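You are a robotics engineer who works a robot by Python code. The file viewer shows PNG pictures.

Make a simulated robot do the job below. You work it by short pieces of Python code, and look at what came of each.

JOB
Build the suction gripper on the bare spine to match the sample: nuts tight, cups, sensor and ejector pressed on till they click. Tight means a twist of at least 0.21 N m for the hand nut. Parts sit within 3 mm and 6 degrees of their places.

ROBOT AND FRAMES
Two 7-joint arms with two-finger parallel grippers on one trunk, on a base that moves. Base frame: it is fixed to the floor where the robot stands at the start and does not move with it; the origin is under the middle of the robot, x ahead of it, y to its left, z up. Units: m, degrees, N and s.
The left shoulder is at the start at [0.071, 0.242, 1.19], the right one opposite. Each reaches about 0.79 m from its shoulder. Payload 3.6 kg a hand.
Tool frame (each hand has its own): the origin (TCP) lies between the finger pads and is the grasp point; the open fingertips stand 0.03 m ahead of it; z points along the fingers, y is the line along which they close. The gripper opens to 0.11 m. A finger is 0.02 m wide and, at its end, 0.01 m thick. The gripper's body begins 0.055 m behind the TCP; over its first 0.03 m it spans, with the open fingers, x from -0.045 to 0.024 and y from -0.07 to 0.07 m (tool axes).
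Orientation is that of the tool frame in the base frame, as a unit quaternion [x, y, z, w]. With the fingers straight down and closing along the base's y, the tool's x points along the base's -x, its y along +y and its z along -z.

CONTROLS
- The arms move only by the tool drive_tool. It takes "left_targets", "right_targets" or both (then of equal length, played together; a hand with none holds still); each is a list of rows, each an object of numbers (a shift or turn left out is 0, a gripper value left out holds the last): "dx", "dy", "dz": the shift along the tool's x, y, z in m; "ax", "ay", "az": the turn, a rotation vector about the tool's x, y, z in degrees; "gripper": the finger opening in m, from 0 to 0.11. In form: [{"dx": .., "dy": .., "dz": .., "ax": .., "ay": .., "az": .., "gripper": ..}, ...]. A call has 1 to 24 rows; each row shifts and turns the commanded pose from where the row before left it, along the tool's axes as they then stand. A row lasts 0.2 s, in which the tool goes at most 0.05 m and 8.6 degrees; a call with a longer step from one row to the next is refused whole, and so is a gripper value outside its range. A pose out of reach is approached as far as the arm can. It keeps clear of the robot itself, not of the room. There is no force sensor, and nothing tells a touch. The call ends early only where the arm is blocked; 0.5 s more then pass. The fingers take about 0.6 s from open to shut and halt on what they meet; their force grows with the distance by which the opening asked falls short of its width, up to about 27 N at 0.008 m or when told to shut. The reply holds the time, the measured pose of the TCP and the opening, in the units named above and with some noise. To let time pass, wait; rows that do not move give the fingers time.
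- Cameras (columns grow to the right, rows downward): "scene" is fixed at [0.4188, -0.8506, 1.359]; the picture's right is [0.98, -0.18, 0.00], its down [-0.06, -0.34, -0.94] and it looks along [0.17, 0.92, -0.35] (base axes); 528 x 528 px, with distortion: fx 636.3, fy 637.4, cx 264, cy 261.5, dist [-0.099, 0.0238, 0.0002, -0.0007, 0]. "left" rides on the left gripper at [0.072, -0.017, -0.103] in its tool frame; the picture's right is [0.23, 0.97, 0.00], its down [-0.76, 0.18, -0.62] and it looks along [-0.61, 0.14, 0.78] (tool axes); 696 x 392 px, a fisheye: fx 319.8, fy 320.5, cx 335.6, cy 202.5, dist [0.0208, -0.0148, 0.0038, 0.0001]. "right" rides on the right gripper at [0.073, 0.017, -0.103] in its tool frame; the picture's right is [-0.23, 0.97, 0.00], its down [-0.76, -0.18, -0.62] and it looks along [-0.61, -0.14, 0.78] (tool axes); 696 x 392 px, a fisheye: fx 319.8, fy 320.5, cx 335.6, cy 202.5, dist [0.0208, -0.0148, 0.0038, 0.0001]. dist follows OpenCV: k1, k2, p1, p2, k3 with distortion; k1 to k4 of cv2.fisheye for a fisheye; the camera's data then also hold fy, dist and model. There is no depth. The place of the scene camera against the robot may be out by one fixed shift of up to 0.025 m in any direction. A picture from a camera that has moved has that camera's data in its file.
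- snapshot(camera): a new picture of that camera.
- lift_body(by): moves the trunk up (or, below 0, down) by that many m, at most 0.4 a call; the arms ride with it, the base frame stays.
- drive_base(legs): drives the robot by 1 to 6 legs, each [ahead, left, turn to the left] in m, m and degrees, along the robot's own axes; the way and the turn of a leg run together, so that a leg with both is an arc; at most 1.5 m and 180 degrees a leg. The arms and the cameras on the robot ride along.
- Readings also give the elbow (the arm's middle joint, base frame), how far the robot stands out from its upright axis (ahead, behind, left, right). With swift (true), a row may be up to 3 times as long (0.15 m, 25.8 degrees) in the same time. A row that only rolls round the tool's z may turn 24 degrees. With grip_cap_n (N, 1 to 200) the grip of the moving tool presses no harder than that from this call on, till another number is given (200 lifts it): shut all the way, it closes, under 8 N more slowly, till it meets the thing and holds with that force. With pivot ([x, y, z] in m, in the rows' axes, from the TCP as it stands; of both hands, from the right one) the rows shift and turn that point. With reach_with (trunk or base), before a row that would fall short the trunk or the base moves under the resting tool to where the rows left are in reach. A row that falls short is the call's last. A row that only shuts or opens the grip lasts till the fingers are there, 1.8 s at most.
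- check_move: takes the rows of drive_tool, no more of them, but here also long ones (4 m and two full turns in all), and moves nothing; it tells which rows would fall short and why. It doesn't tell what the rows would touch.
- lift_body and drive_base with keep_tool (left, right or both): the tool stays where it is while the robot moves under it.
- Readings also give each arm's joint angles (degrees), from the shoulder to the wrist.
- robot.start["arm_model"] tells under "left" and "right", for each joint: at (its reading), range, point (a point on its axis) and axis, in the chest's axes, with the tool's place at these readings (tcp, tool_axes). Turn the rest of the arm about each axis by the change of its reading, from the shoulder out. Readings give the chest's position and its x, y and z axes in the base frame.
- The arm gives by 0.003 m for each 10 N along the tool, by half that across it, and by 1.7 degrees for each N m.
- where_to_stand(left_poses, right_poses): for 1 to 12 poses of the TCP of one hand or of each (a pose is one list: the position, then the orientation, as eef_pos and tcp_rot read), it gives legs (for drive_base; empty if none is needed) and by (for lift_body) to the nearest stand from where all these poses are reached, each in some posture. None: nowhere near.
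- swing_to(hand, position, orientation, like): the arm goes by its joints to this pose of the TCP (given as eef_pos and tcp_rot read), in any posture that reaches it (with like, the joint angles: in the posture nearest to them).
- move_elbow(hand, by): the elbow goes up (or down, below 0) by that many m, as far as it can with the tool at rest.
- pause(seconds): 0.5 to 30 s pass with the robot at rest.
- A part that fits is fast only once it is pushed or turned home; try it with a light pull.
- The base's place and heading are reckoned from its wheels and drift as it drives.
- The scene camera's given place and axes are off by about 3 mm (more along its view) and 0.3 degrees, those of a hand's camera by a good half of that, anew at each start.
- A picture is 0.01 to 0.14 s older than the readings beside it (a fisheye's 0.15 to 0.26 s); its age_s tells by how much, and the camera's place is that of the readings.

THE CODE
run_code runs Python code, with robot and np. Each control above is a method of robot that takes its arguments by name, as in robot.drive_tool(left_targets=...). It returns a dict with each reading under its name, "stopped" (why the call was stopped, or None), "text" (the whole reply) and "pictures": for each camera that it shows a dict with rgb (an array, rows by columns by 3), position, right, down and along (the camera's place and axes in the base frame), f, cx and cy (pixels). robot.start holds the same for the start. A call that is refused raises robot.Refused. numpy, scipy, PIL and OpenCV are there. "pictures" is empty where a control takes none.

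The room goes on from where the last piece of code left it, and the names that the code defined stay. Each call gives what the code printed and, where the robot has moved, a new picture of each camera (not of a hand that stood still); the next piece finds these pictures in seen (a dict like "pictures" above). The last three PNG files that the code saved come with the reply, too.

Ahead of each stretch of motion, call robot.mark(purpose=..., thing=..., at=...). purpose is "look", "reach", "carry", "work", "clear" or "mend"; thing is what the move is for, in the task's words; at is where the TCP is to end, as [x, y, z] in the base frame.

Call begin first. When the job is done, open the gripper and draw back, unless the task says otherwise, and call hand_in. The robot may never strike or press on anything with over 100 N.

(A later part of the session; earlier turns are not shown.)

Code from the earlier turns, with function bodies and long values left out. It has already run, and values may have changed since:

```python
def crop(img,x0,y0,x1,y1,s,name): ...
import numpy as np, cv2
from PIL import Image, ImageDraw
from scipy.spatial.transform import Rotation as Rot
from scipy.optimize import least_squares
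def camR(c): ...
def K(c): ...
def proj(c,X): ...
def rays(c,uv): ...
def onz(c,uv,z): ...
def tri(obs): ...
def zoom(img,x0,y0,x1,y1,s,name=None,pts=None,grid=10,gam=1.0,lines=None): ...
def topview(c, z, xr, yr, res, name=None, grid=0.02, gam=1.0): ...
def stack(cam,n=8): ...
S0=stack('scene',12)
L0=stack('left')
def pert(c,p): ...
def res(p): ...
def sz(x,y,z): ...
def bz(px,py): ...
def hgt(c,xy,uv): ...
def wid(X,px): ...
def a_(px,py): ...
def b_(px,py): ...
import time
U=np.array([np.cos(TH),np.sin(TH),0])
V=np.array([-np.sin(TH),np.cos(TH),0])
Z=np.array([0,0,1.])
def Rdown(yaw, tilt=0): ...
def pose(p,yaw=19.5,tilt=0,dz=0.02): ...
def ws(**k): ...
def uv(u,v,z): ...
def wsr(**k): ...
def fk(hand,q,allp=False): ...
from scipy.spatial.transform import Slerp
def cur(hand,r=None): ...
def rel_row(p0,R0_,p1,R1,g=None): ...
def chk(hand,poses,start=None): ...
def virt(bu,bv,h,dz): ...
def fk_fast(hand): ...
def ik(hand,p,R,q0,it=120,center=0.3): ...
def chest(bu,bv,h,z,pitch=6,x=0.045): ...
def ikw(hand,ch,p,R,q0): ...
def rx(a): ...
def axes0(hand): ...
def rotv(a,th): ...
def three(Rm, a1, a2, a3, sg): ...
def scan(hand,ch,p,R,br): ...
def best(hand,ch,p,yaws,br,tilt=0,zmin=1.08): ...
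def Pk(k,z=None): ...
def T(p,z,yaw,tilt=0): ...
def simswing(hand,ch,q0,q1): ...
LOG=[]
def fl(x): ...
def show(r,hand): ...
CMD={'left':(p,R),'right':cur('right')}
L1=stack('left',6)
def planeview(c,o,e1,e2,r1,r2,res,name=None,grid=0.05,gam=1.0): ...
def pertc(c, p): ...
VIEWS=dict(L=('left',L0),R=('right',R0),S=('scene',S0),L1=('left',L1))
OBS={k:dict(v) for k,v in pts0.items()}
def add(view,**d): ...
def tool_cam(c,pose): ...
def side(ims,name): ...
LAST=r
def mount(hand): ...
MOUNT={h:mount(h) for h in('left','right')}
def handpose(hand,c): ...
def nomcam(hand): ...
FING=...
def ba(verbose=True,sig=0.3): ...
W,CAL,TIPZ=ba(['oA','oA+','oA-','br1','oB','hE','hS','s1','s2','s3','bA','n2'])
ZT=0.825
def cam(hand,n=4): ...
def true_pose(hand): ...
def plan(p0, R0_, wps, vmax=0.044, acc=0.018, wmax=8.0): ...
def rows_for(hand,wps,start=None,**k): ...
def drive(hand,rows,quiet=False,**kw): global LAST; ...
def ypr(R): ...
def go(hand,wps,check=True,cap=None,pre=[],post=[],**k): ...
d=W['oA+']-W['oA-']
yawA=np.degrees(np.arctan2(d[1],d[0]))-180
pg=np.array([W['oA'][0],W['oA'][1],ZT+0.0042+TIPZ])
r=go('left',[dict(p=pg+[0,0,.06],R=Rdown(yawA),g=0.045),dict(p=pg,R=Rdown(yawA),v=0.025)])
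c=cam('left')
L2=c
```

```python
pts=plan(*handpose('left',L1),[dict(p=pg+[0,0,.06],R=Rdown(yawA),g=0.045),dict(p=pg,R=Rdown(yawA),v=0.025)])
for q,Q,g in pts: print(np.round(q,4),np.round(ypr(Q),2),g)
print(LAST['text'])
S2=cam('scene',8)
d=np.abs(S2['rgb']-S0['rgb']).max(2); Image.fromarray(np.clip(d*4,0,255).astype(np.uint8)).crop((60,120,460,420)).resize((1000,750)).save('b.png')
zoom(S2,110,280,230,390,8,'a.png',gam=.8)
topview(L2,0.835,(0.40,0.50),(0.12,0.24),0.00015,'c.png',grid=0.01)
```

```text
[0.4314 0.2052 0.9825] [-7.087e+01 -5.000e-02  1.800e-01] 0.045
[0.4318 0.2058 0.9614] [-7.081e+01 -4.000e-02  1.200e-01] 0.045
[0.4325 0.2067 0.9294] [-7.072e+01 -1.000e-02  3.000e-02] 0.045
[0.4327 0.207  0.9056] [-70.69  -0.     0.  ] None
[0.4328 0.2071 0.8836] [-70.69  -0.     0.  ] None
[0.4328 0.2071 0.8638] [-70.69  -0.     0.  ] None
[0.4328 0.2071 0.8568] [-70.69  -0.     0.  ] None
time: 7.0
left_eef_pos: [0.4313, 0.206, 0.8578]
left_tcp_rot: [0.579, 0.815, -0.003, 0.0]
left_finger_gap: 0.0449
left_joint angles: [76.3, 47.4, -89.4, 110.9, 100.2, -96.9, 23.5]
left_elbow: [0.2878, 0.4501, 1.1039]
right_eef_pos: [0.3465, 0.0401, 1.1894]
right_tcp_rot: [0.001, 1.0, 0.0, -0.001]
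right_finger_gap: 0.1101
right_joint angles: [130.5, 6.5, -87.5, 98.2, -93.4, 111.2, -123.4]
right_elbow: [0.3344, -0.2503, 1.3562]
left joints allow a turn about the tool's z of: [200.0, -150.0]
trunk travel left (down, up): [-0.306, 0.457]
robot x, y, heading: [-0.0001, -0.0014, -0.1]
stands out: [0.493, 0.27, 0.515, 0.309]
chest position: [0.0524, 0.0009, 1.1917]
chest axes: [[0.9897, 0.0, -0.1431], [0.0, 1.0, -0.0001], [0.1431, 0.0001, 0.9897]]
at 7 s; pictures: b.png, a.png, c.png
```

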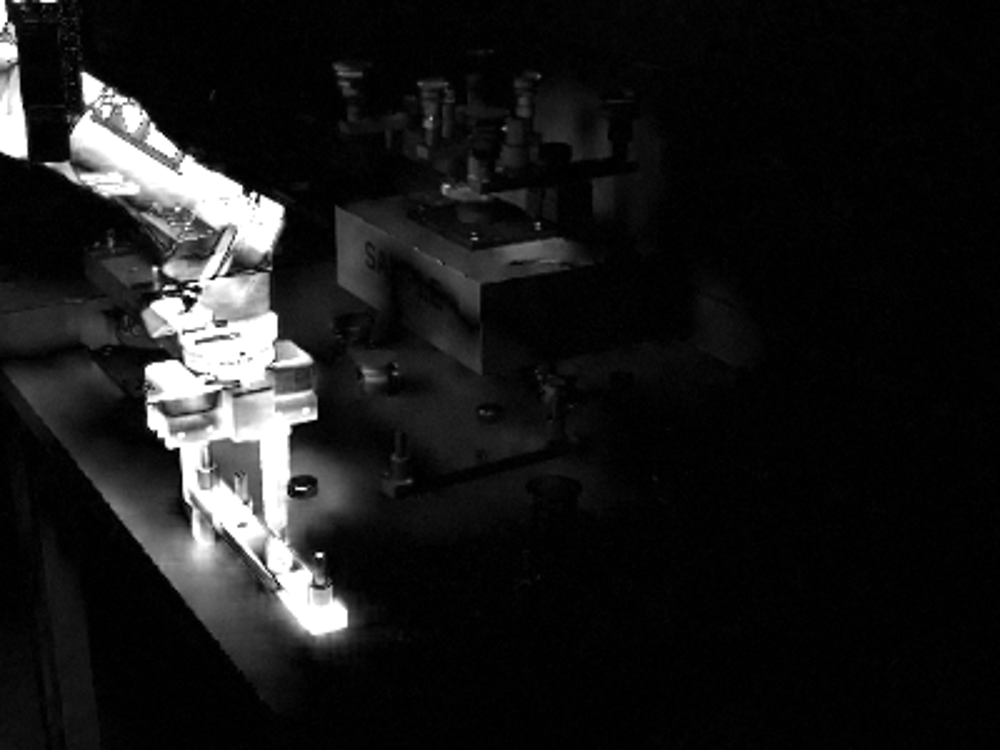

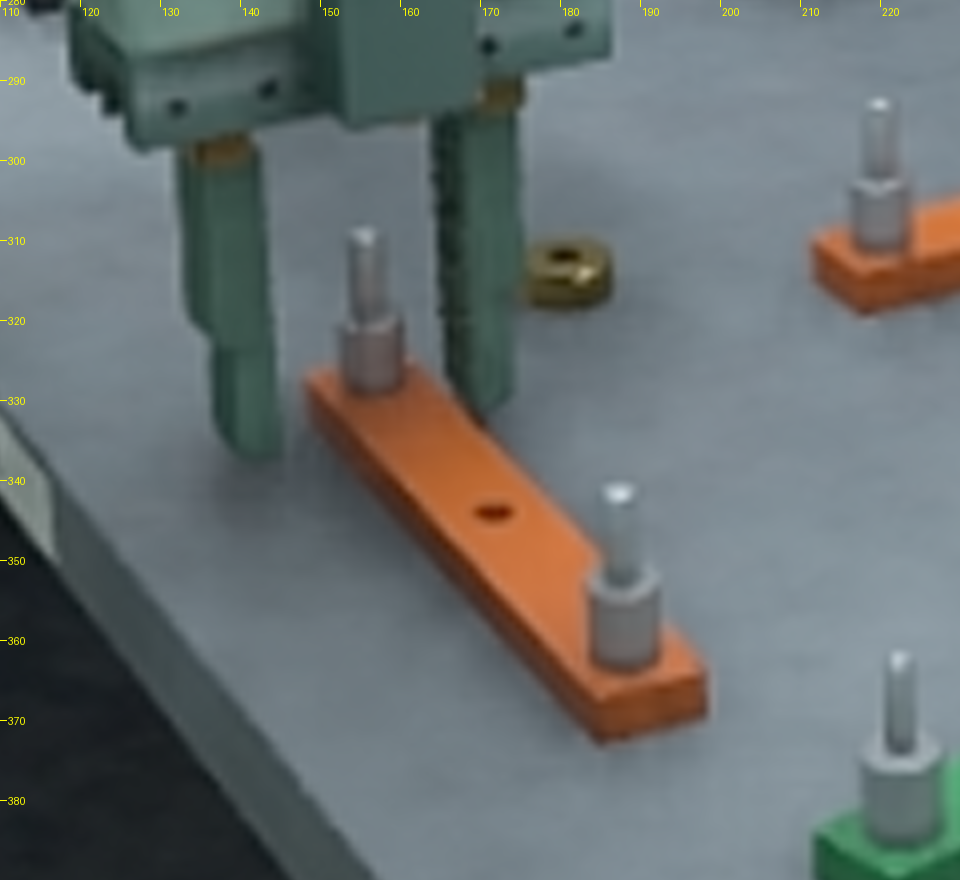

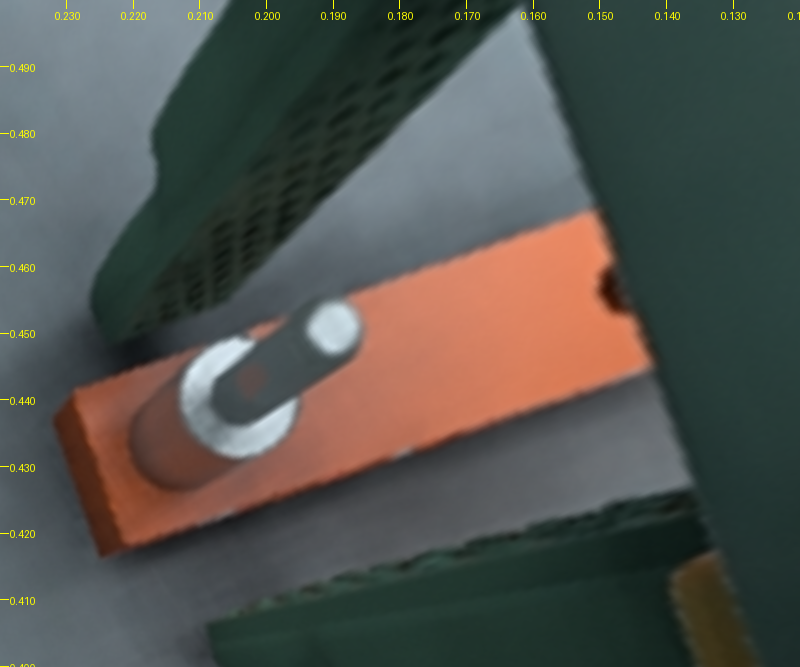

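```python
hole=onz(S2,np.array([171.75,344.1]),0.835); pp=onz(L2,np.array([349.5,196.3]),0.8725); pp2=onz(S2,np.array([155.6,309.4]),0.8725); pm=onz(S2,np.array([187.4,341.6]),0.8725)
print(hole,pp,pp2,pm,tri([(L2,np.array([349.5,196.3])),(S2,np.array([155.6,309.4]))]))
d=pm-pp2; yawA=np.degrees(np.arctan2(d[1],d[0])); print(yawA,np.linalg.norm(d))
hole=pp+0.072*np.array([np.cos(np.radians(-70.7)),np.sin(np.radians(-70.7)),0]); print(hole)
pg=np.array([hole[0],hole[1],ZT+0.0042+TIPZ])
robot.mark(purpose='mend',thing='orange bar',at=fl(pg))
r=go('left',[dict(p=pg,R=Rdown(-70.7),v=0.025)])
c=cam('left'); L3=c
zoom(c,220,0,460,300,4,'a.png',grid=20,pts=proj(c,[[hole[0],hole[1],.835],pp]))
```

```text
[0.45698165 0.14507361 0.835     ] [0.43373131 0.21359703 0.8725    ] [0.43347696 0.21176114 0.8725    ] [0.4805754  0.07713064 0.8725    ] (array([0.43393714, 0.21328983, 0.87200671]), [[-0.0, -0.0], [0.3, -0.1]])
-70.7183816797361 0.14263111716844415
[0.45752835 0.14564337 0.8725    ]
t 8.2 rows 4 true [0.458  0.1498 0.8572] read [0.4588, 0.1485, 0.8566] ypr [-7.076e+01 -3.200e-01 -7.000e-02] gap 0.0449 q [78, 36, -90, 102, 102, -99, 27] chest z 1.1917
at 8 s; pictures: scene, left, a.png
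```

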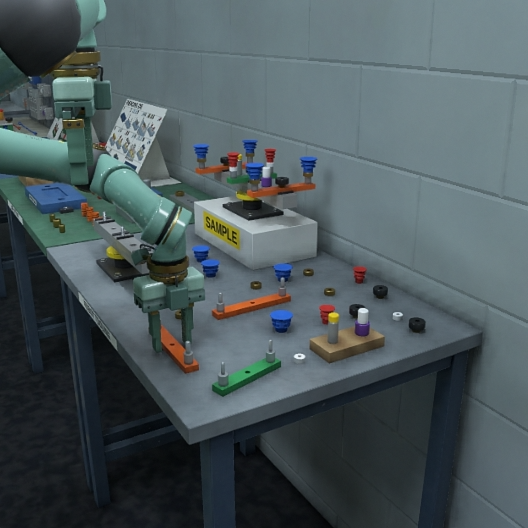

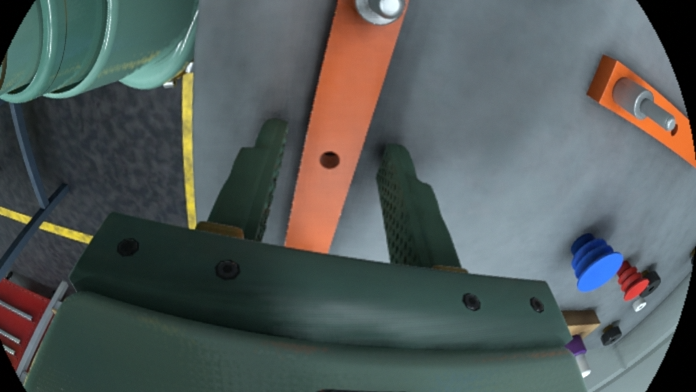

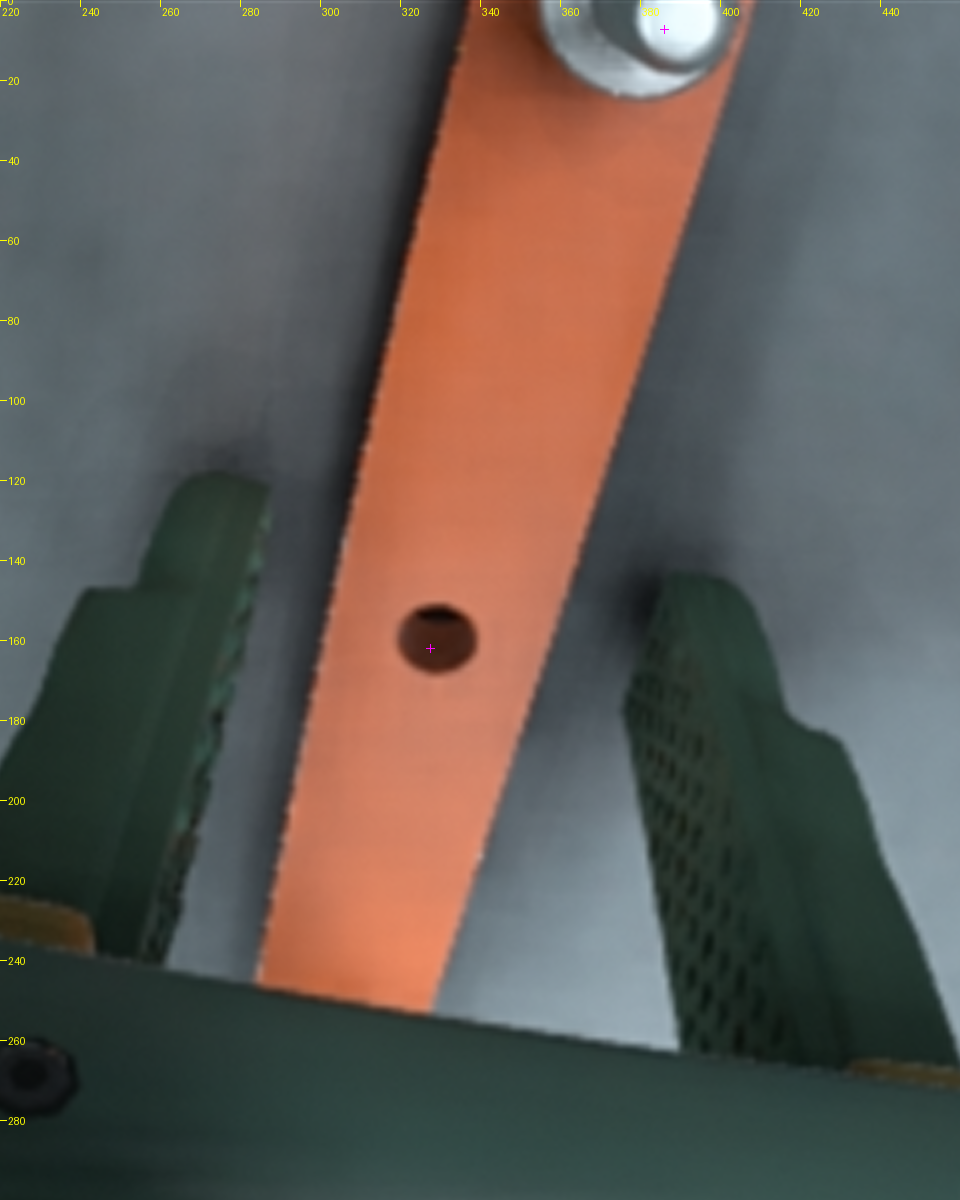

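```python
HIST=[]
def apply_rows(pose,rows):
    p,R=pose
    for w in rows:
        p=p+R.apply([w.get('dx',0),w.get('dy',0),w.get('dz',0)]); R=R*Rot.from_rotvec([w.get('ax',0),w.get('ay',0),w.get('az',0)],degrees=True)
    return p,R
CMD['left']=(np.array([0.4573,0.1476,0.857]),Rdown(-70.75))
def drive(hand,rows,quiet=False,**kw):
    global LAST
    for i in range(0,len(rows),24):
        r=robot.drive_tool(**{hand+'_targets':rows[i:i+24]},**kw); LAST=r
        CMD[hand]=apply_rows(CMD[hand],rows[i:i+24])
        if r['stopped']: print('STOPPED',r['stopped']); break
    p,R=true_pose(hand); HIST.append(dict(hand=hand,rows=rows,cmd=CMD[hand],true=(p,R),r={k:v for k,v in r.items() if k!='pictures'}))
    if not quiet:
        print('t',r['time'],'rows',len(rows),'true',np.round(p,4),'read-true',np.round(1000*(r[hand+'_eef_pos']-p),1),'cmd-true',np.round(1000*(CMD[hand][0]-p),1),'ypr',np.round(ypr(R),2).tolist(),'gap',r[hand+'_finger_gap'],'q',np.round(r[hand+'_joint angles']).astype(int).tolist(),'chest z',r['chest position'][2])
    return r
np.set_printoptions(suppress=True,linewidth=200)
robot.mark(purpose='reach',thing='orange bar',at=fl(pg))
r=drive('left',[dict(gripper=0.0)])
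c=cam('left'); L4=c
def toolview(c,z,xr,yr,res,name=None,gam=1.0,grid=0.005):
    # plane z=const in the tool frame; picture right = +y, up = +x
    t=tool_cam(c,c['hand']); return planeview(t,np.array([0,0,z]),np.array([0,1.,0]),np.array([1.,0,0]),yr,xr,res,name,grid,gam)
zt=c['hand'][0][2]-0.835; print(zt)
toolview(c,zt,(-.05,.08),(-.03,.03),0.000125,'a.png',grid=0.01)
```

```text
t 9.1 rows 1 true [0.4584 0.15   0.8566] read-true [ 0.2 -2.  -0.7] cmd-true [-1.1 -2.4  0.4] ypr [-70.75, -0.35, -0.1] gap 0.0244 q [78, 36, -90, 102, 102, -99, 27] chest z 1.1916
0.021631373835530043
at 9 s; pictures: scene, left, a.png
```

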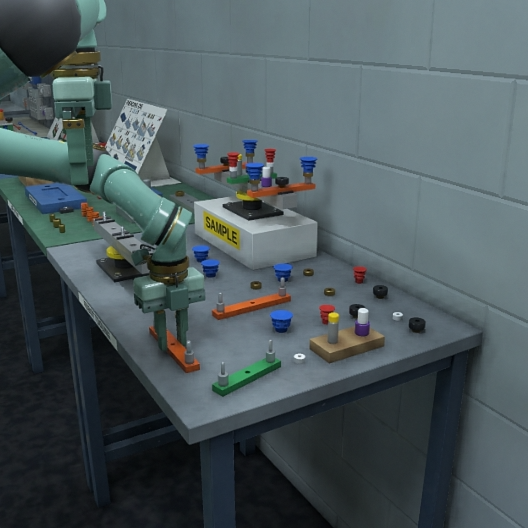

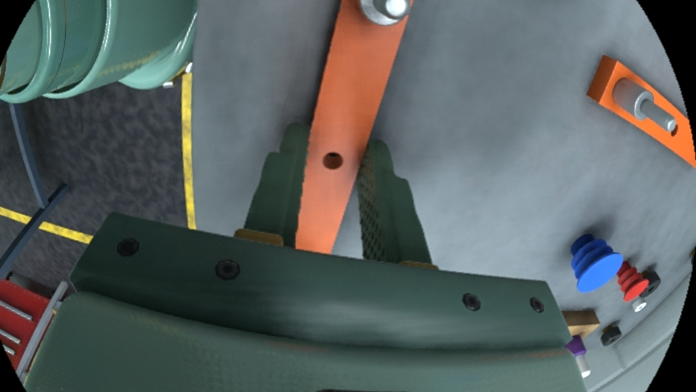

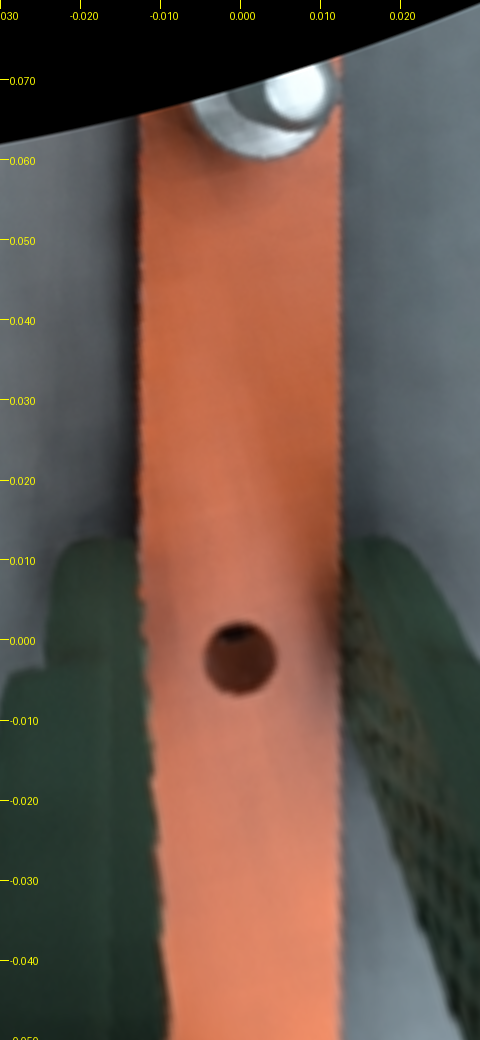

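```python
YAW=19.5
HELD=np.array([-0.0023,0.0,0.0216])   # top of the hole in the tool frame
p0,_=true_pose('left'); s3=W['s3']
pl=np.array([s3[0],s3[1],0.985])-0.036*V-0.0023*U
robot.mark(purpose='carry',thing='orange bar',at=fl([s3[0],s3[1],0.9336]))
r=go('left',[dict(p=p0+[0,0,.03],R=Rdown(-70.7),r=0.01),dict(p=[0.45,0.20,0.995],r=0.07),dict(p=pl-0.06*V+[0,0,.008],R=Rdown(YAW)),dict(p=pl,R=Rdown(YAW))])
c=cam('left'); L5=c
zoom(c,100,0,560,260,3,'a.png',grid=20,pts=proj(c,[W['s3'],W['s2'],W['hS']]))
```

```text
t 13.1 rows 17 true [0.3288 0.6574 0.9844] read-true [ 0.6  1.4 -1.6] cmd-true [ 1.4  0.4 -2.1] ypr [19.62, 0.37, -0.33] gap 0.0244 q [91, 98, -87, 83, 124, -104, 37] chest z 1.1917
at 13 s; pictures: scene, left, a.png
```

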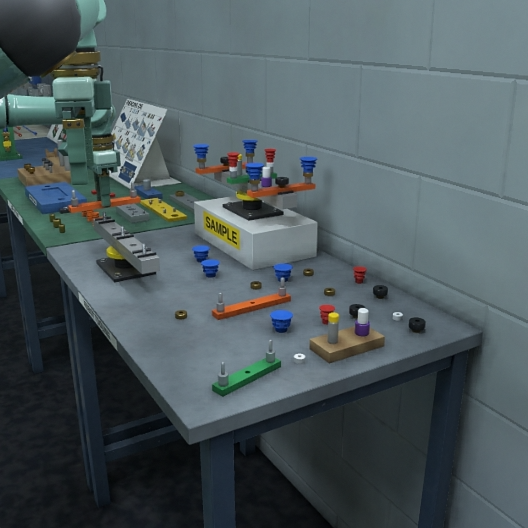

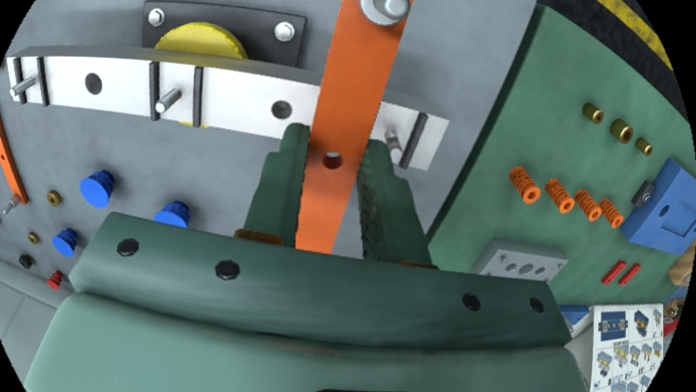

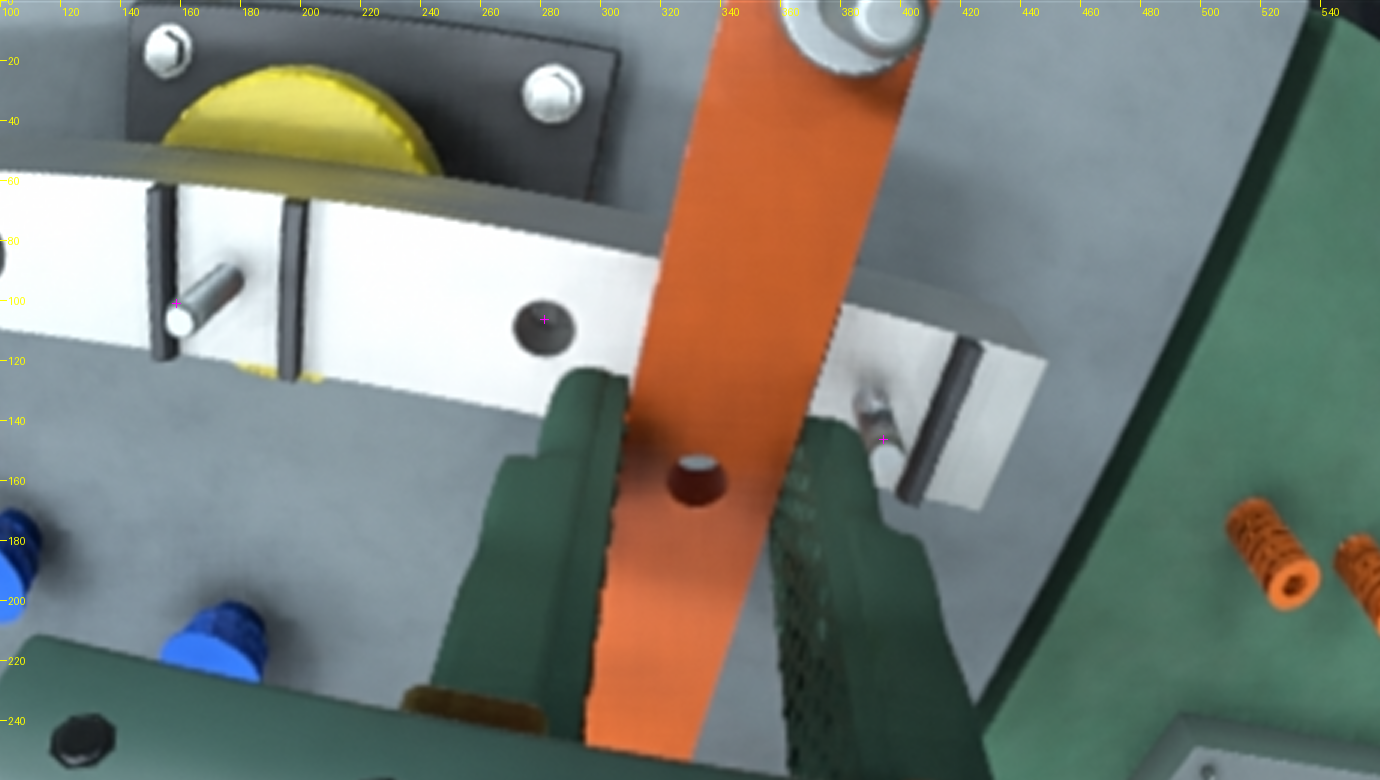

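```python
zoom(L5,0,45,130,260,5,'a.png',grid=10,gam=.9)
side([zoom(L5,145,80,190,125,10,grid=5),zoom(L5,262,90,302,130,10,grid=5),zoom(L5,378,105,455,175,8,grid=5)],'b.png')
side([zoom(L2,480,55,545,120,6,grid=10),zoom(L2,570,170,696,250,6,grid=10)],'c.png')
```

```text
at 13 s; pictures: a.png, b.png, c.png
```

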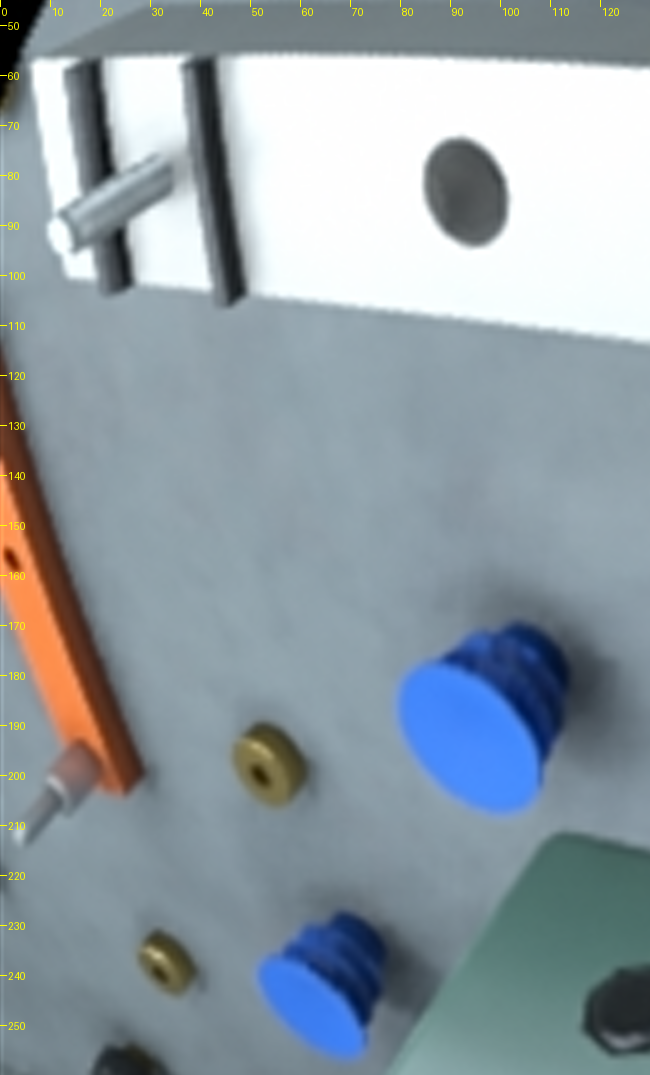

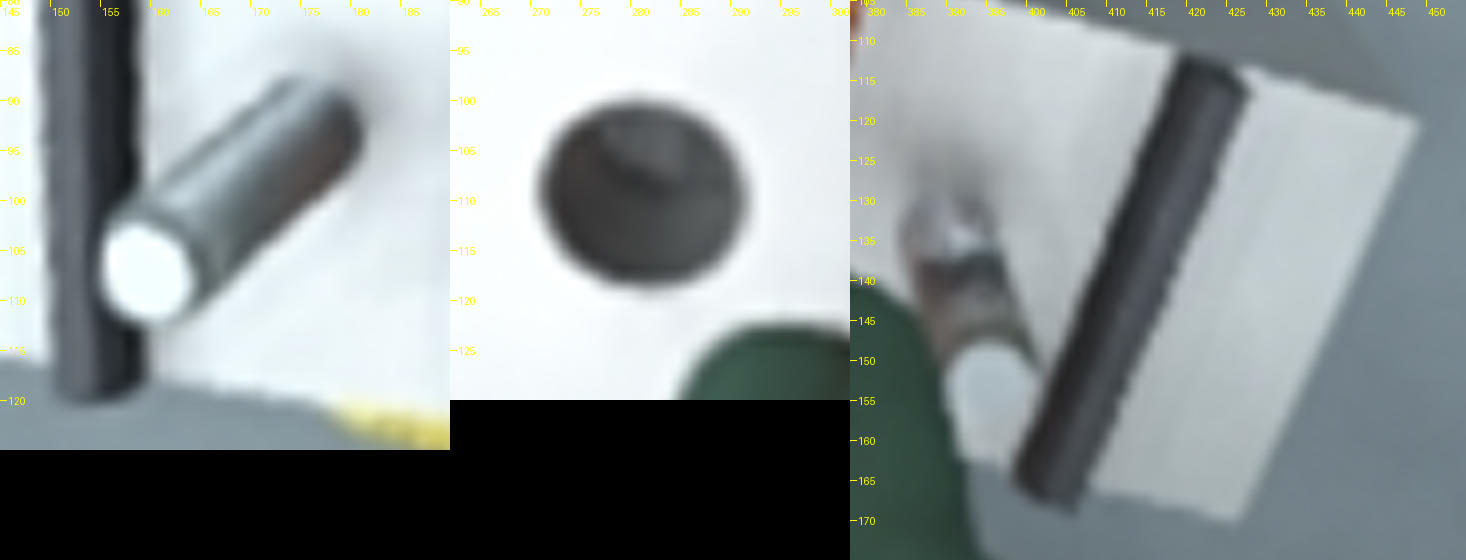

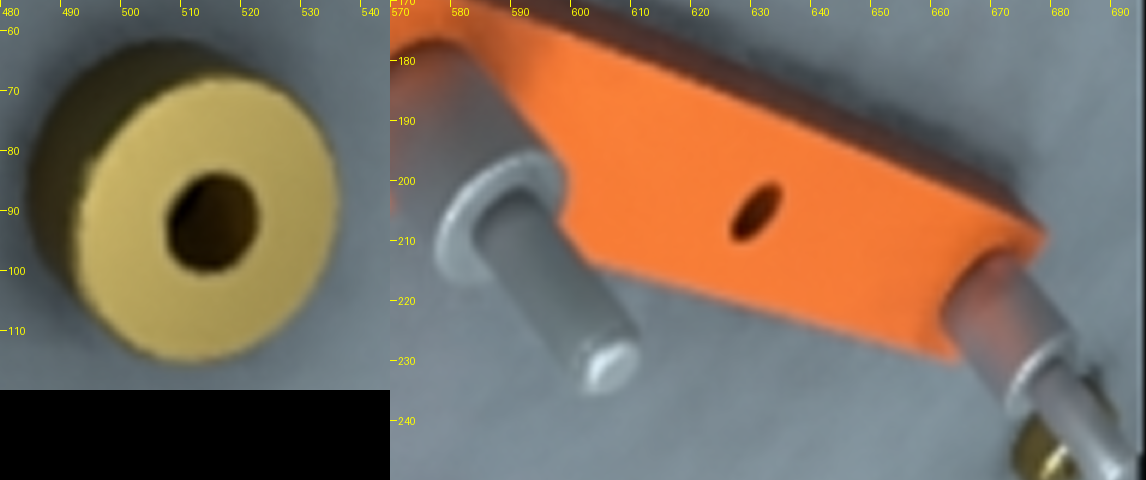

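```python
VIEWS['L2']=('left',L2['raw']); VIEWS['L5']=('left',L5['raw'])
add('L2',br1=(515.3,92.0),oB=(631,205.3),oB_m=(607.1,231.1),oB_p=(690.2,248.3))
add('L5',hE=(93.2,83.4),s1=(12.3,92.2),c1=(6.4,56.9),c2=(13.4,100.6),bB=(94,192.5),br2=(52,199.7),bD=(62.6,246.4),br4=(31.8,239.3),oB=(2.2,156.6),s2=(159.8,107.1),hS=(281.2,109.4),s3=(395.7,153.2),c3=(449.2,120),c4=(426.6,170.3))
add('L',c3=(550.3,117.6),c4=(545.2,140.7))
for k in('s1','s2','s3'): OBS[k].pop('L',None)
W,CAL,TIPZ=ba(['br1','oB','oB-','oB+','hE','hS','s1','s2','s3','c1','c2','c3','c4','bA','bB','n2'])
for n in('hE','hS','s2','s3','br1','bB'):
    print(n,{k:np.round(proj(pertc(VIEWS[k][1],CAL[VIEWS[k][0]]),W[n])[0]-v,1).tolist() for k,v in OBS[n].items()})
c=pertc(L5['raw'],CAL['left']); c['hand']=L5['hand']
planeview(c,np.array([0,0,W['hS'][2]]),-V,U,(-.59,-.36),(.50,.58),0.00016,'a.png',0.01)
```

```text
rms 0.6355357804155082 2.4624138982439567 finger [0.0279 0.0096 0.0559 0.0001] [0.0011 0.0001 0.0002 0.0002]
[ 0.5 -0.1  2. ] [-0.31  0.13 -0.07] sd [0.2 0.7 0.8]
[ 1.5  1.1 -0.6] [-0.16  0.04  0.11] sd [0.2 0.7 0.9]
[9.1 6.1 3.4] [-0.07  0.34  0.07] sd [1.8 2.3 2.1]
br1 [0.4816 0.2781 0.8324] [0.5469 0.1014]
bA [0.6601 0.1878 0.8535] [ 0.6849 -0.0434]
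bB [0.5618 0.4844 0.854 ] [0.6913 0.2691]
hE [0.3949 0.4986 0.9021] [0.5386 0.3382]
hS [0.3482 0.6305 0.9026] [0.5387 0.4781]
c1 [0.4109 0.3934 0.9018] [0.5187 0.2337]
c2 [0.4488 0.4064 0.9024] [0.5587 0.2333]
oB [0.6241 0.2933 0.8347] [0.6862 0.0682]
oB- [0.5575 0.2672 0.8717] [0.6147 0.0657]
s1 [0.4184 0.4323 0.9259] [0.5387 0.2678]
s2 [0.3719 0.5644 0.9259] [0.5389 0.4079]
s3 [0.3257 0.6975 0.926 ] [0.5399 0.5488]
oB+ [0.6919 0.3195 0.8712] [0.7588 0.0702]
n2 [0.8952 0.2965 0.8444] [ 0.9428 -0.0193]
c3 [0.2952 0.7238 0.9005] [0.5199 0.5837]
c4 [0.3331 0.7368 0.9015] [0.5599 0.5834]
hE {'L': [-0.1, 0.1], 'R': [0.3, 0.0], 'S': [0.1, 0.2], 'L5': [0.0, -0.1]}
hS {'L': [-0.2, 0.1], 'S': [-0.0, -0.1], 'L5': [0.1, -0.1]}
s2 {'S': [0.1, -0.1], 'L5': [0.0, -0.0]}
s3 {'S': [0.3, -0.2], 'L5': [0.0, -0.1]}
br1 {'L': [-0.3, 0.0], 'R': [-0.2, -0.2], 'S': [0.1, 0.0], 'L1': [0.1, -0.1], 'L2': [0.1, -0.0]}
bB {'L': [-0.0, 0.1], 'R': [0.1, 0.1], 'S': [-0.2, 0.2], 'L5': [0.0, 0.0]}
at 13 s; pictures: a.png
```

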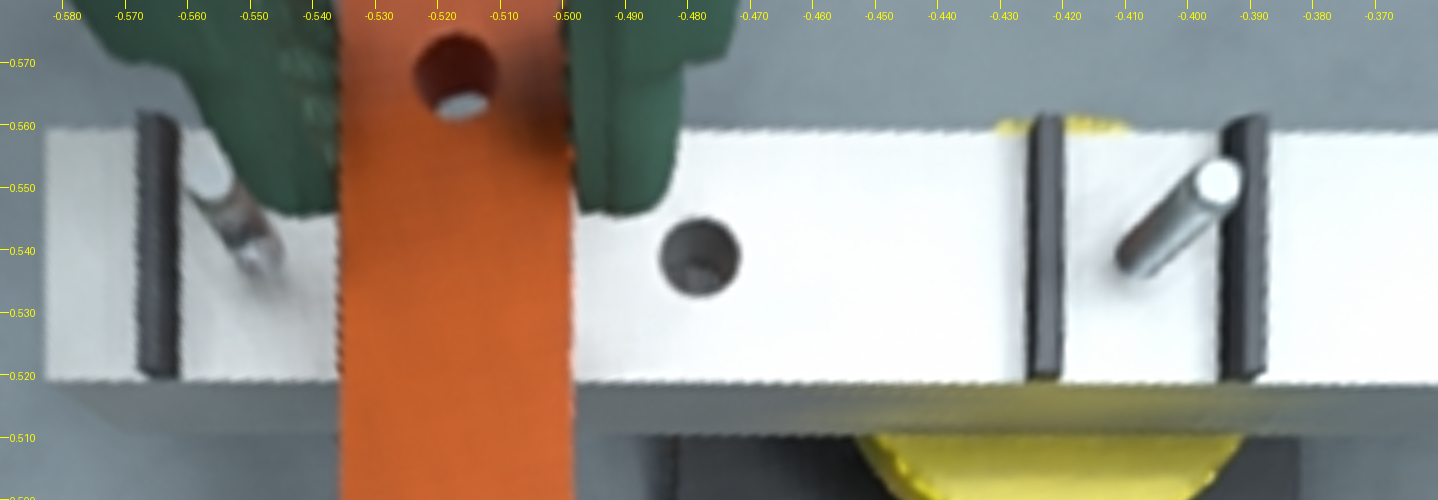

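```python
from scipy.ndimage import map_coordinates, gaussian_filter
def fitcircle(c,X0,r0,pol=0,arcs=((0,360),),chan=None,band=0.0015,fixr=False,n=72,iters=3,ret=False):
    # horizontal circle at z=X0[2]; pol=+1: brighter outside
    img=np.asarray(c['rgb'],np.float32); g=img.mean(2) if chan is None else img@np.array(chan,np.float32)
    an=np.radians(np.concatenate([np.arange(a,b,360/n) for a,b in arcs])); X=np.array(X0,float); r=r0
    for it in range(iters):
        ds=np.arange(-band,band,0.00005); D=np.c_[np.cos(an),np.sin(an),0*an]
        Pn=X+D[:,None,:]*(r+ds)[None,:,None]; q=proj(c,Pn.reshape(-1,3))
        prof=map_coordinates(g,[q[:,1],q[:,0]],order=3,mode='nearest').reshape(len(an),-1)
        gr=np.gradient(gaussian_filter(prof,(0,3)),axis=1); gr=np.abs(gr) if pol==0 else gr*pol
        k=gr.argmax(1); wgt=np.clip(gr.max(1),0,None); wgt=np.minimum(wgt/(np.median(wgt)+1e-9),1)*((k>1)&(k<len(ds)-2)); E=X+D*(r+ds[k])[:,None]
        f=lambda p:(np.linalg.norm(E[:,:2]-p[:2],axis=1)-(r0 if fixr else p[2]))*wgt*1000
        s=least_squares(f,np.r_[X[:2],r],loss='soft_l1',f_scale=0.1,x_scale=0.001); X[:2]=s.x[:2]; r=r0 if fixr else s.x[2]
    return (X,r,np.sqrt(np.median(s.fun**2)))+((E,) if ret else ())
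def recal(c,hand):
    c2=pertc(c['raw'],CAL[hand]); c2['hand']=c['hand']; return c2
ZT=0.8247
for cc in(L4,L5):
    cc=recal(cc,'left'); t=tool_cam(cc,cc['hand']); print(fitcircle(t,[-0.0023,0,0.0219],0.0045,1))
HELD=fitcircle(t,[-0.0023,0,0.0219],0.0045,1)[0]
SP=dict(s1=uv(.5388,.268,.926),s2=uv(.5389,.408,.926),s3=uv(.5392,.5482,.926)); ZS=0.9022; YAW=19.45
def tcp_for(target,held,R,z):
    o=R.apply(held); return np.array([target[0]-o[0],target[1]-o[1],z])
R=Rdown(YAW); p=tcp_for(SP['s3'],HELD+[0,0,.005],R,0.9635)
r=go('left',[dict(p=p+[0,0,.014],R=R,r=0.008),dict(p=p,R=R,v=0.012)])
def err(hand,target,held):
    p,R=true_pose(hand); e=p+R.apply(held)-target; print('held - target (u,v,z) mm',np.round(1000*np.array([e@U,e@V,e[2]]),2)); return e
err('left',SP['s3'],HELD+[0,0,.010])
c=cam('left'); L6=c
zoom(c,100,60,500,260,3.5,'a.png',grid=20,pts=proj(c,[SP['s3'],SP['s2'],W['hS'],W['c3'],W['c4']]))
```

```text
(array([-0.00220289, -0.00014994,  0.0219    ]), np.float64(0.004495544382367407), np.float64(0.046754422410837694))
(array([-0.00299485, -0.00021196,  0.0219    ]), np.float64(0.0038728737342033966), np.float64(0.32732714343350616))
t 14.3 rows 4 true [0.3231 0.696  0.9629] read-true [ 0.2  0.9 -0.6] cmd-true [ 0.7  0.4 -1.6] ypr [19.48, -0.18, 0.1] gap 0.0244 q [89, 95, -89, 72, 124, -99, 26] chest z 1.1917
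held - target (u,v,z) mm [ 0.54 -0.15  5.  ]
at 14 s; pictures: scene, left, a.png
```

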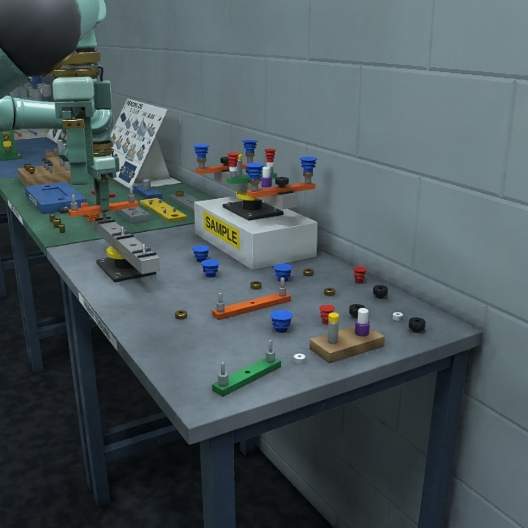

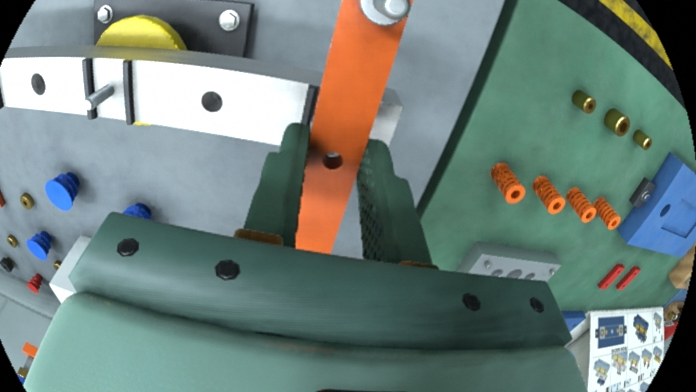

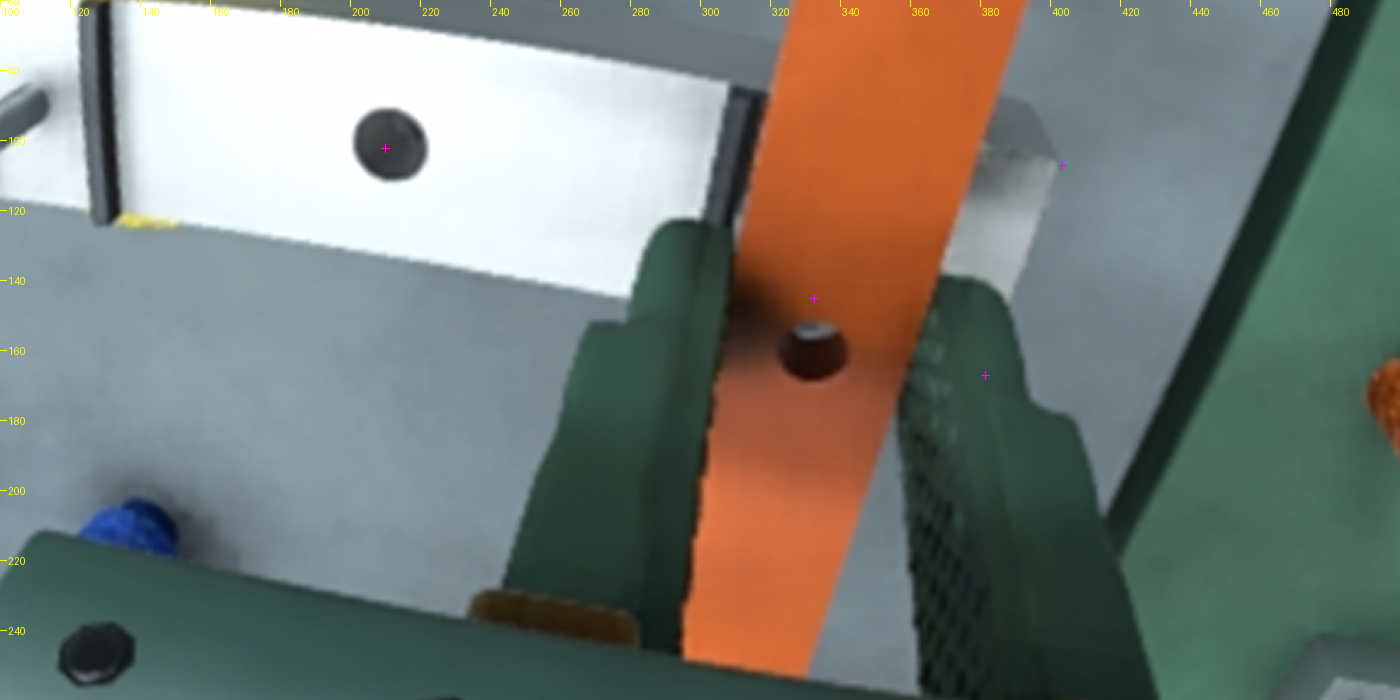

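```python
HELD=np.array([-0.0022,-0.00015,0.0219])
VIEWS['L6']=('left',L6['raw'])
for n in('hS','hE'):
    for k in('L','L5','L6'):
        cc=pertc(VIEWS[k][1],CAL['left']); X,rr,e=fitcircle(cc,[W[n][0],W[n][1],ZS],0.0065 if n=='hS' else 0.0085,1,band=0.002); print(n,k,np.round([X@U,X@V,rr],5),e)
        OBS[n][k]=tuple(proj(cc,X)[0])
add('L6',c3=(402.2,105.6))
W,CAL,TIPZ=ba(['br1','oB','hE','hS','s1','s2','s3','c1','c2','c3','c4'])
for n in('hE','hS','c3'):
    print(n,{k:np.round(proj(pertc(VIEWS[k][1],CAL[VIEWS[k][0]]),W[n])[0]-v,1).tolist() for k,v in OBS[n].items()})
planeview(recal(L6,'left'),np.array([0,0,W['hS'][2]]),-V,U,(-.59,-.36),(.50,.58),0.00016,'a.png',0.01)
```

```text
hS L [0.53871 0.47833 0.00588] 0.24218232817809873
hS L5 [0.53908 0.47802 0.00638] 0.05184985598929385
hS L6 [0.53817 0.47873 0.00635] 0.04708280133649164
hE L [0.53857 0.33828 0.00826] 0.10196549283960166
hE L5 [0.53876 0.33793 0.0083 ] 0.049340462802136616
hE L6 [0.53765 0.34054 0.00816] 0.07969487025889913
rms 0.7820240715585169 3.2751325862237954 finger [0.0275 0.0096 0.0558 0.0001] [0.0011 0.0001 0.0002 0.0002]
[0.5 0.2 1.6] [-0.3   0.14 -0.09] sd [0.2 0.7 0.8]
[ 1.5  1.3 -0.8] [-0.18  0.05  0.1 ] sd [0.2 0.7 0.8]
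[8.3 5.  4.2] [-0.11  0.37  0.03] sd [1.7 2.2 2.1]
br1 [0.4817 0.2782 0.8327] [0.5469 0.1014]
hE [0.3949 0.4986 0.9017] [0.5387 0.3382]
hS [0.3484 0.6307 0.9019] [0.5389 0.4783]
c1 [0.411  0.3934 0.9021] [0.5187 0.2337]
c2 [0.4489 0.4064 0.9027] [0.5588 0.2333]
oB [0.6241 0.2934 0.8351] [0.6863 0.0683]
s1 [0.4185 0.4322 0.9262] [0.5388 0.2677]
s2 [0.3722 0.5643 0.9259] [0.5392 0.4077]
s3 [0.3259 0.6979 0.9257] [0.5402 0.5491]
c3 [0.2944 0.7214 0.9045] [0.5183 0.5817]
c4 [0.3329 0.7366 0.9021] [0.5597 0.5833]
hE {'L': [-0.2, -0.1], 'R': [0.1, -0.1], 'S': [0.1, 0.3], 'L5': [1.0, -0.6], 'L6': [-1.0, 0.7]}
hS {'L': [-0.3, 0.0], 'S': [-0.0, 0.1], 'L5': [0.6, -0.6], 'L6': [-0.4, 0.6]}
c3 {'L5': [-0.2, -0.6], 'L': [0.4, 0.1], 'L6': [0.1, 0.4]}
at 14 s; pictures: a.png
```

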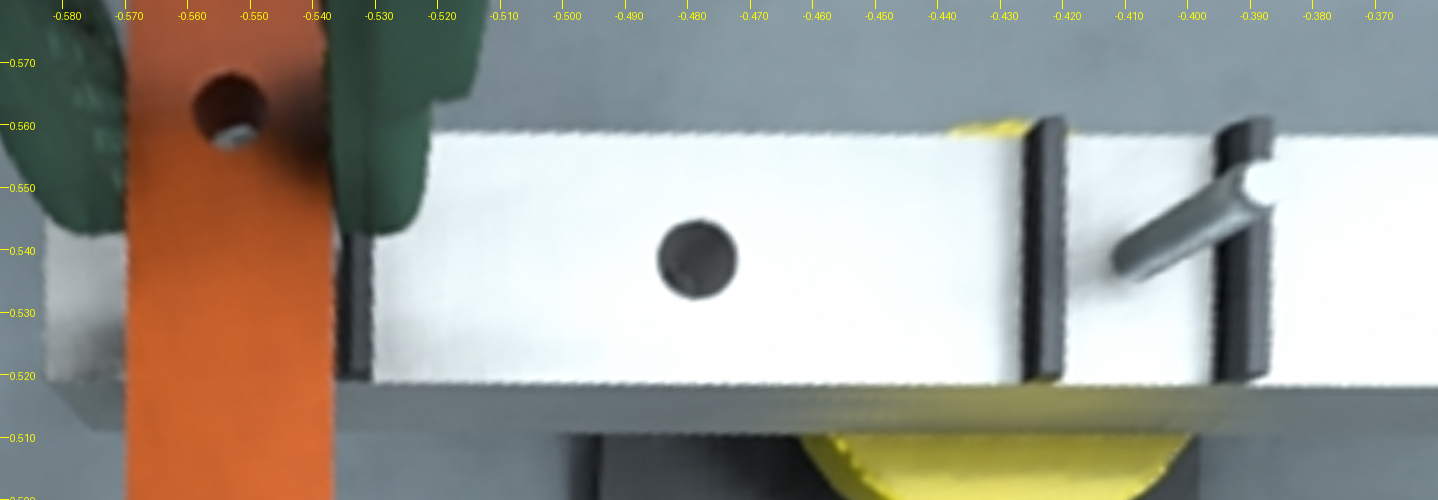

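```python
print(L6['raw']['age_s'],L6['raw']['position'],L6['raw']['sd'])
time.sleep(0.4)
c=cam('left'); L7=c; print(c['raw']['position'],c['raw']['age_s'])
for n in('hS','hE'):
    for cc in(recal(L6,'left'),c):
        X,rr,e=fitcircle(cc,[W[n][0],W[n][1],ZS],0.0065 if n=='hS' else 0.0085,1,band=0.002); print(n,np.round([X@U,X@V,rr],5),e,proj(cc,X))
```

```text
0.215 [0.2607 0.6558 1.0664] [0. 0. 0.]
[0.2607 0.6558 1.0664] 0.215
hS [0.53838 0.47862 0.00636] 0.04825893764610916 [[211.35596411 101.36908246]]
hS [0.53837 0.47862 0.00636] 0.047429621951409665 [[211.36482461 101.35676734]]
hE [0.53793 0.34005 0.00818] 0.08019717328644592 [[37.66818251 83.86074276]]
hE [0.53792 0.34005 0.00821] 0.08358049070898714 [[37.66723343 83.85099338]]
at 14 s; pictures: none, as the robot has not moved
```

```python
LAST=robot.pause(seconds=0.5)
c=cam('left'); L7=c; print(c['raw']['position'],c['raw']['age_s'],LAST['left_eef_pos'])
for n in('hS','hE'):
    for cc in(recal(L6,'left'),c):
        X,rr,e=fitcircle(cc,[W[n][0],W[n][1],ZS],0.0065 if n=='hS' else 0.0085,1,band=0.002); print(n,np.round([X@U,X@V,rr],5),e,proj(cc,X))
```

```text
[0.2594 0.6547 1.0669] 0.226 [0.3221, 0.6962, 0.962]
hS [0.53838 0.47862 0.00636] 0.04825893764610916 [[211.35596411 101.36908246]]
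hS [0.53805 0.47739 0.00642] 0.04777079468920999 [[210.90696028 103.06611023]]
hE [0.53793 0.34005 0.00818] 0.08019717328644592 [[37.66818251 83.86074276]]
hE [0.5381  0.3372  0.00826] 0.07864573725196305 [[37.08830017 85.17204044]]
at 15 s; pictures: scene
```

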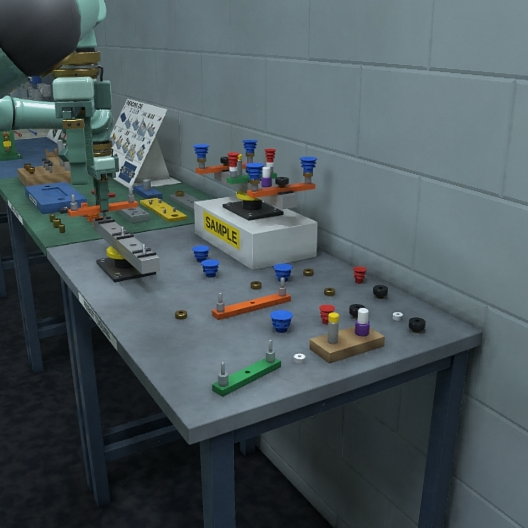

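```python
def rest(s=0.5):
    global LAST
    LAST=robot.pause(seconds=s)
rest()
c=cam('left'); L8=c; print(c['raw']['position'],LAST['left_eef_pos'])
def holes(c,which=('hS','hE')):
    o={}
    for n in which:
        X,rr,e=fitcircle(c,[W[n][0],W[n][1],ZS],0.0065 if n=='hS' else 0.0085,1,band=0.002); print(n,np.round([X@U,X@V,rr],5),round(e,3)); o[n]=X
    return o
o=holes(c)
VIEWS.pop('L6'); [OBS[n].pop('L6') for n in OBS if 'L6' in OBS[n]]
VIEWS['L8']=('left',c['raw'])
for n in o: OBS[n]['L8']=tuple(proj(c,o[n])[0])
s3n=o['hS']+(o['hS']-o['hE'])/np.linalg.norm(o['hS']-o['hE'])*0.07; s3n[2]=.926
err('left',s3n,HELD+[0,0,.010]); print(ypr(true_pose('left')[1]), np.degrees(np.arctan2(*(o['hS']-o['hE'])[[1,0]]))-90)
planeview(c,np.array([0,0,ZS]),-V,U,(-.59,-.36),(.50,.58),0.00016,'a.png',0.01)
```

```text
[0.2595 0.6547 1.0669] [0.3221, 0.6962, 0.962]
hS [0.53798 0.47745 0.00639] 0.05
hE [0.53799 0.33731 0.00827] 0.079
held - target (u,v,z) mm [-0.72 -0.14  5.37]
[19.63714409 -0.23712914 -0.06085349] 19.50286527828814
at 15 s; pictures: scene, a.png
```

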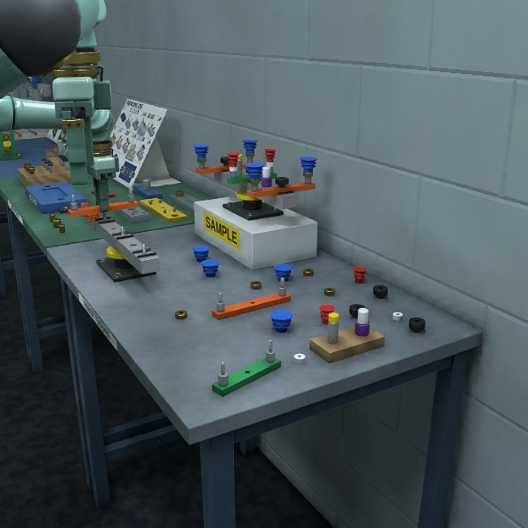

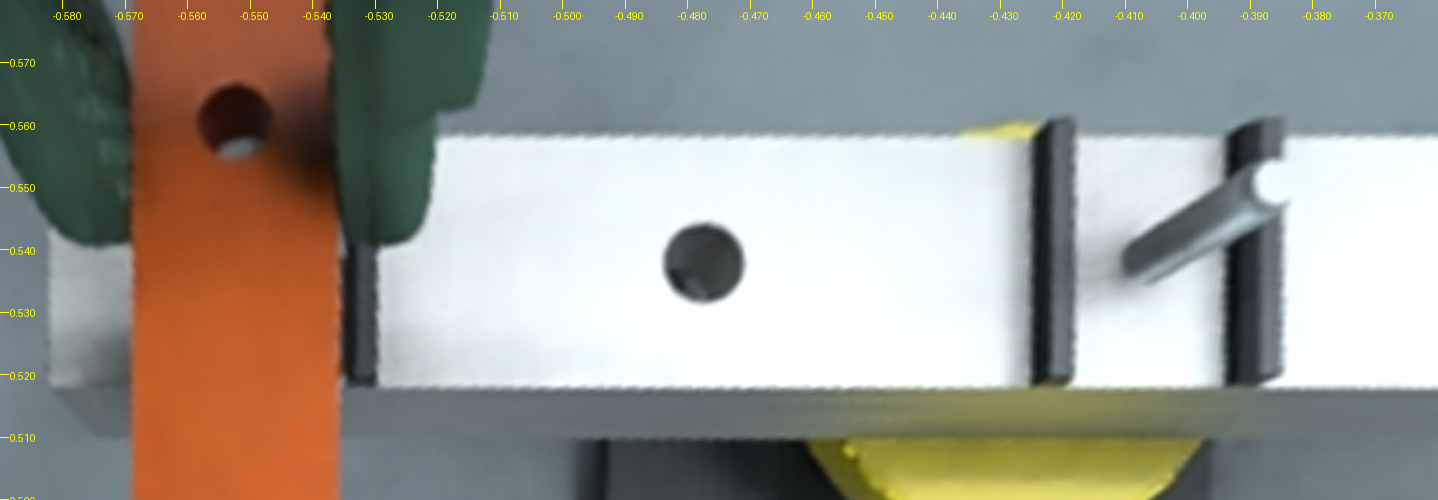

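```python
SP=dict(s1=uv(.538,.2674,.926),s2=uv(.538,.4074,.926),s3=uv(.538,.5474,.926)); YAW=19.5
R=Rdown(YAW); p=tcp_for(SP['s3'],HELD+[0,0,.01],R,0.9425)
r=go('left',[dict(p=p+[0,0,.015],R=R,r=0.002,v=0.008),dict(p=p,R=R,v=0.008)]); rest()
c=cam('left'); o=holes(c,['hS']); err('left',o['hS']+0.07*V,HELD+[0,0,.010]); print(ypr(c['hand'][1]))
zoom(c,240,60,440,200,6,'a.png',grid=20)
```

```text
t 16.2 rows 3 true [0.3231 0.6963 0.942 ] read-true [-1.8  1.3 -0. ] cmd-true [ 1.2  0.3 -1.5] ypr [19.09, -0.09, 0.37] gap 0.0244 q [87, 94, -91, 71, 123, -94, 24] chest z 1.1916
hS [0.53881 0.47824 0.0064 ] 0.048
held - target (u,v,z) mm [0.22 0.23 8.15]
[19.10813295 -0.04439278  0.35646656]
at 17 s; pictures: scene, left, a.png
```

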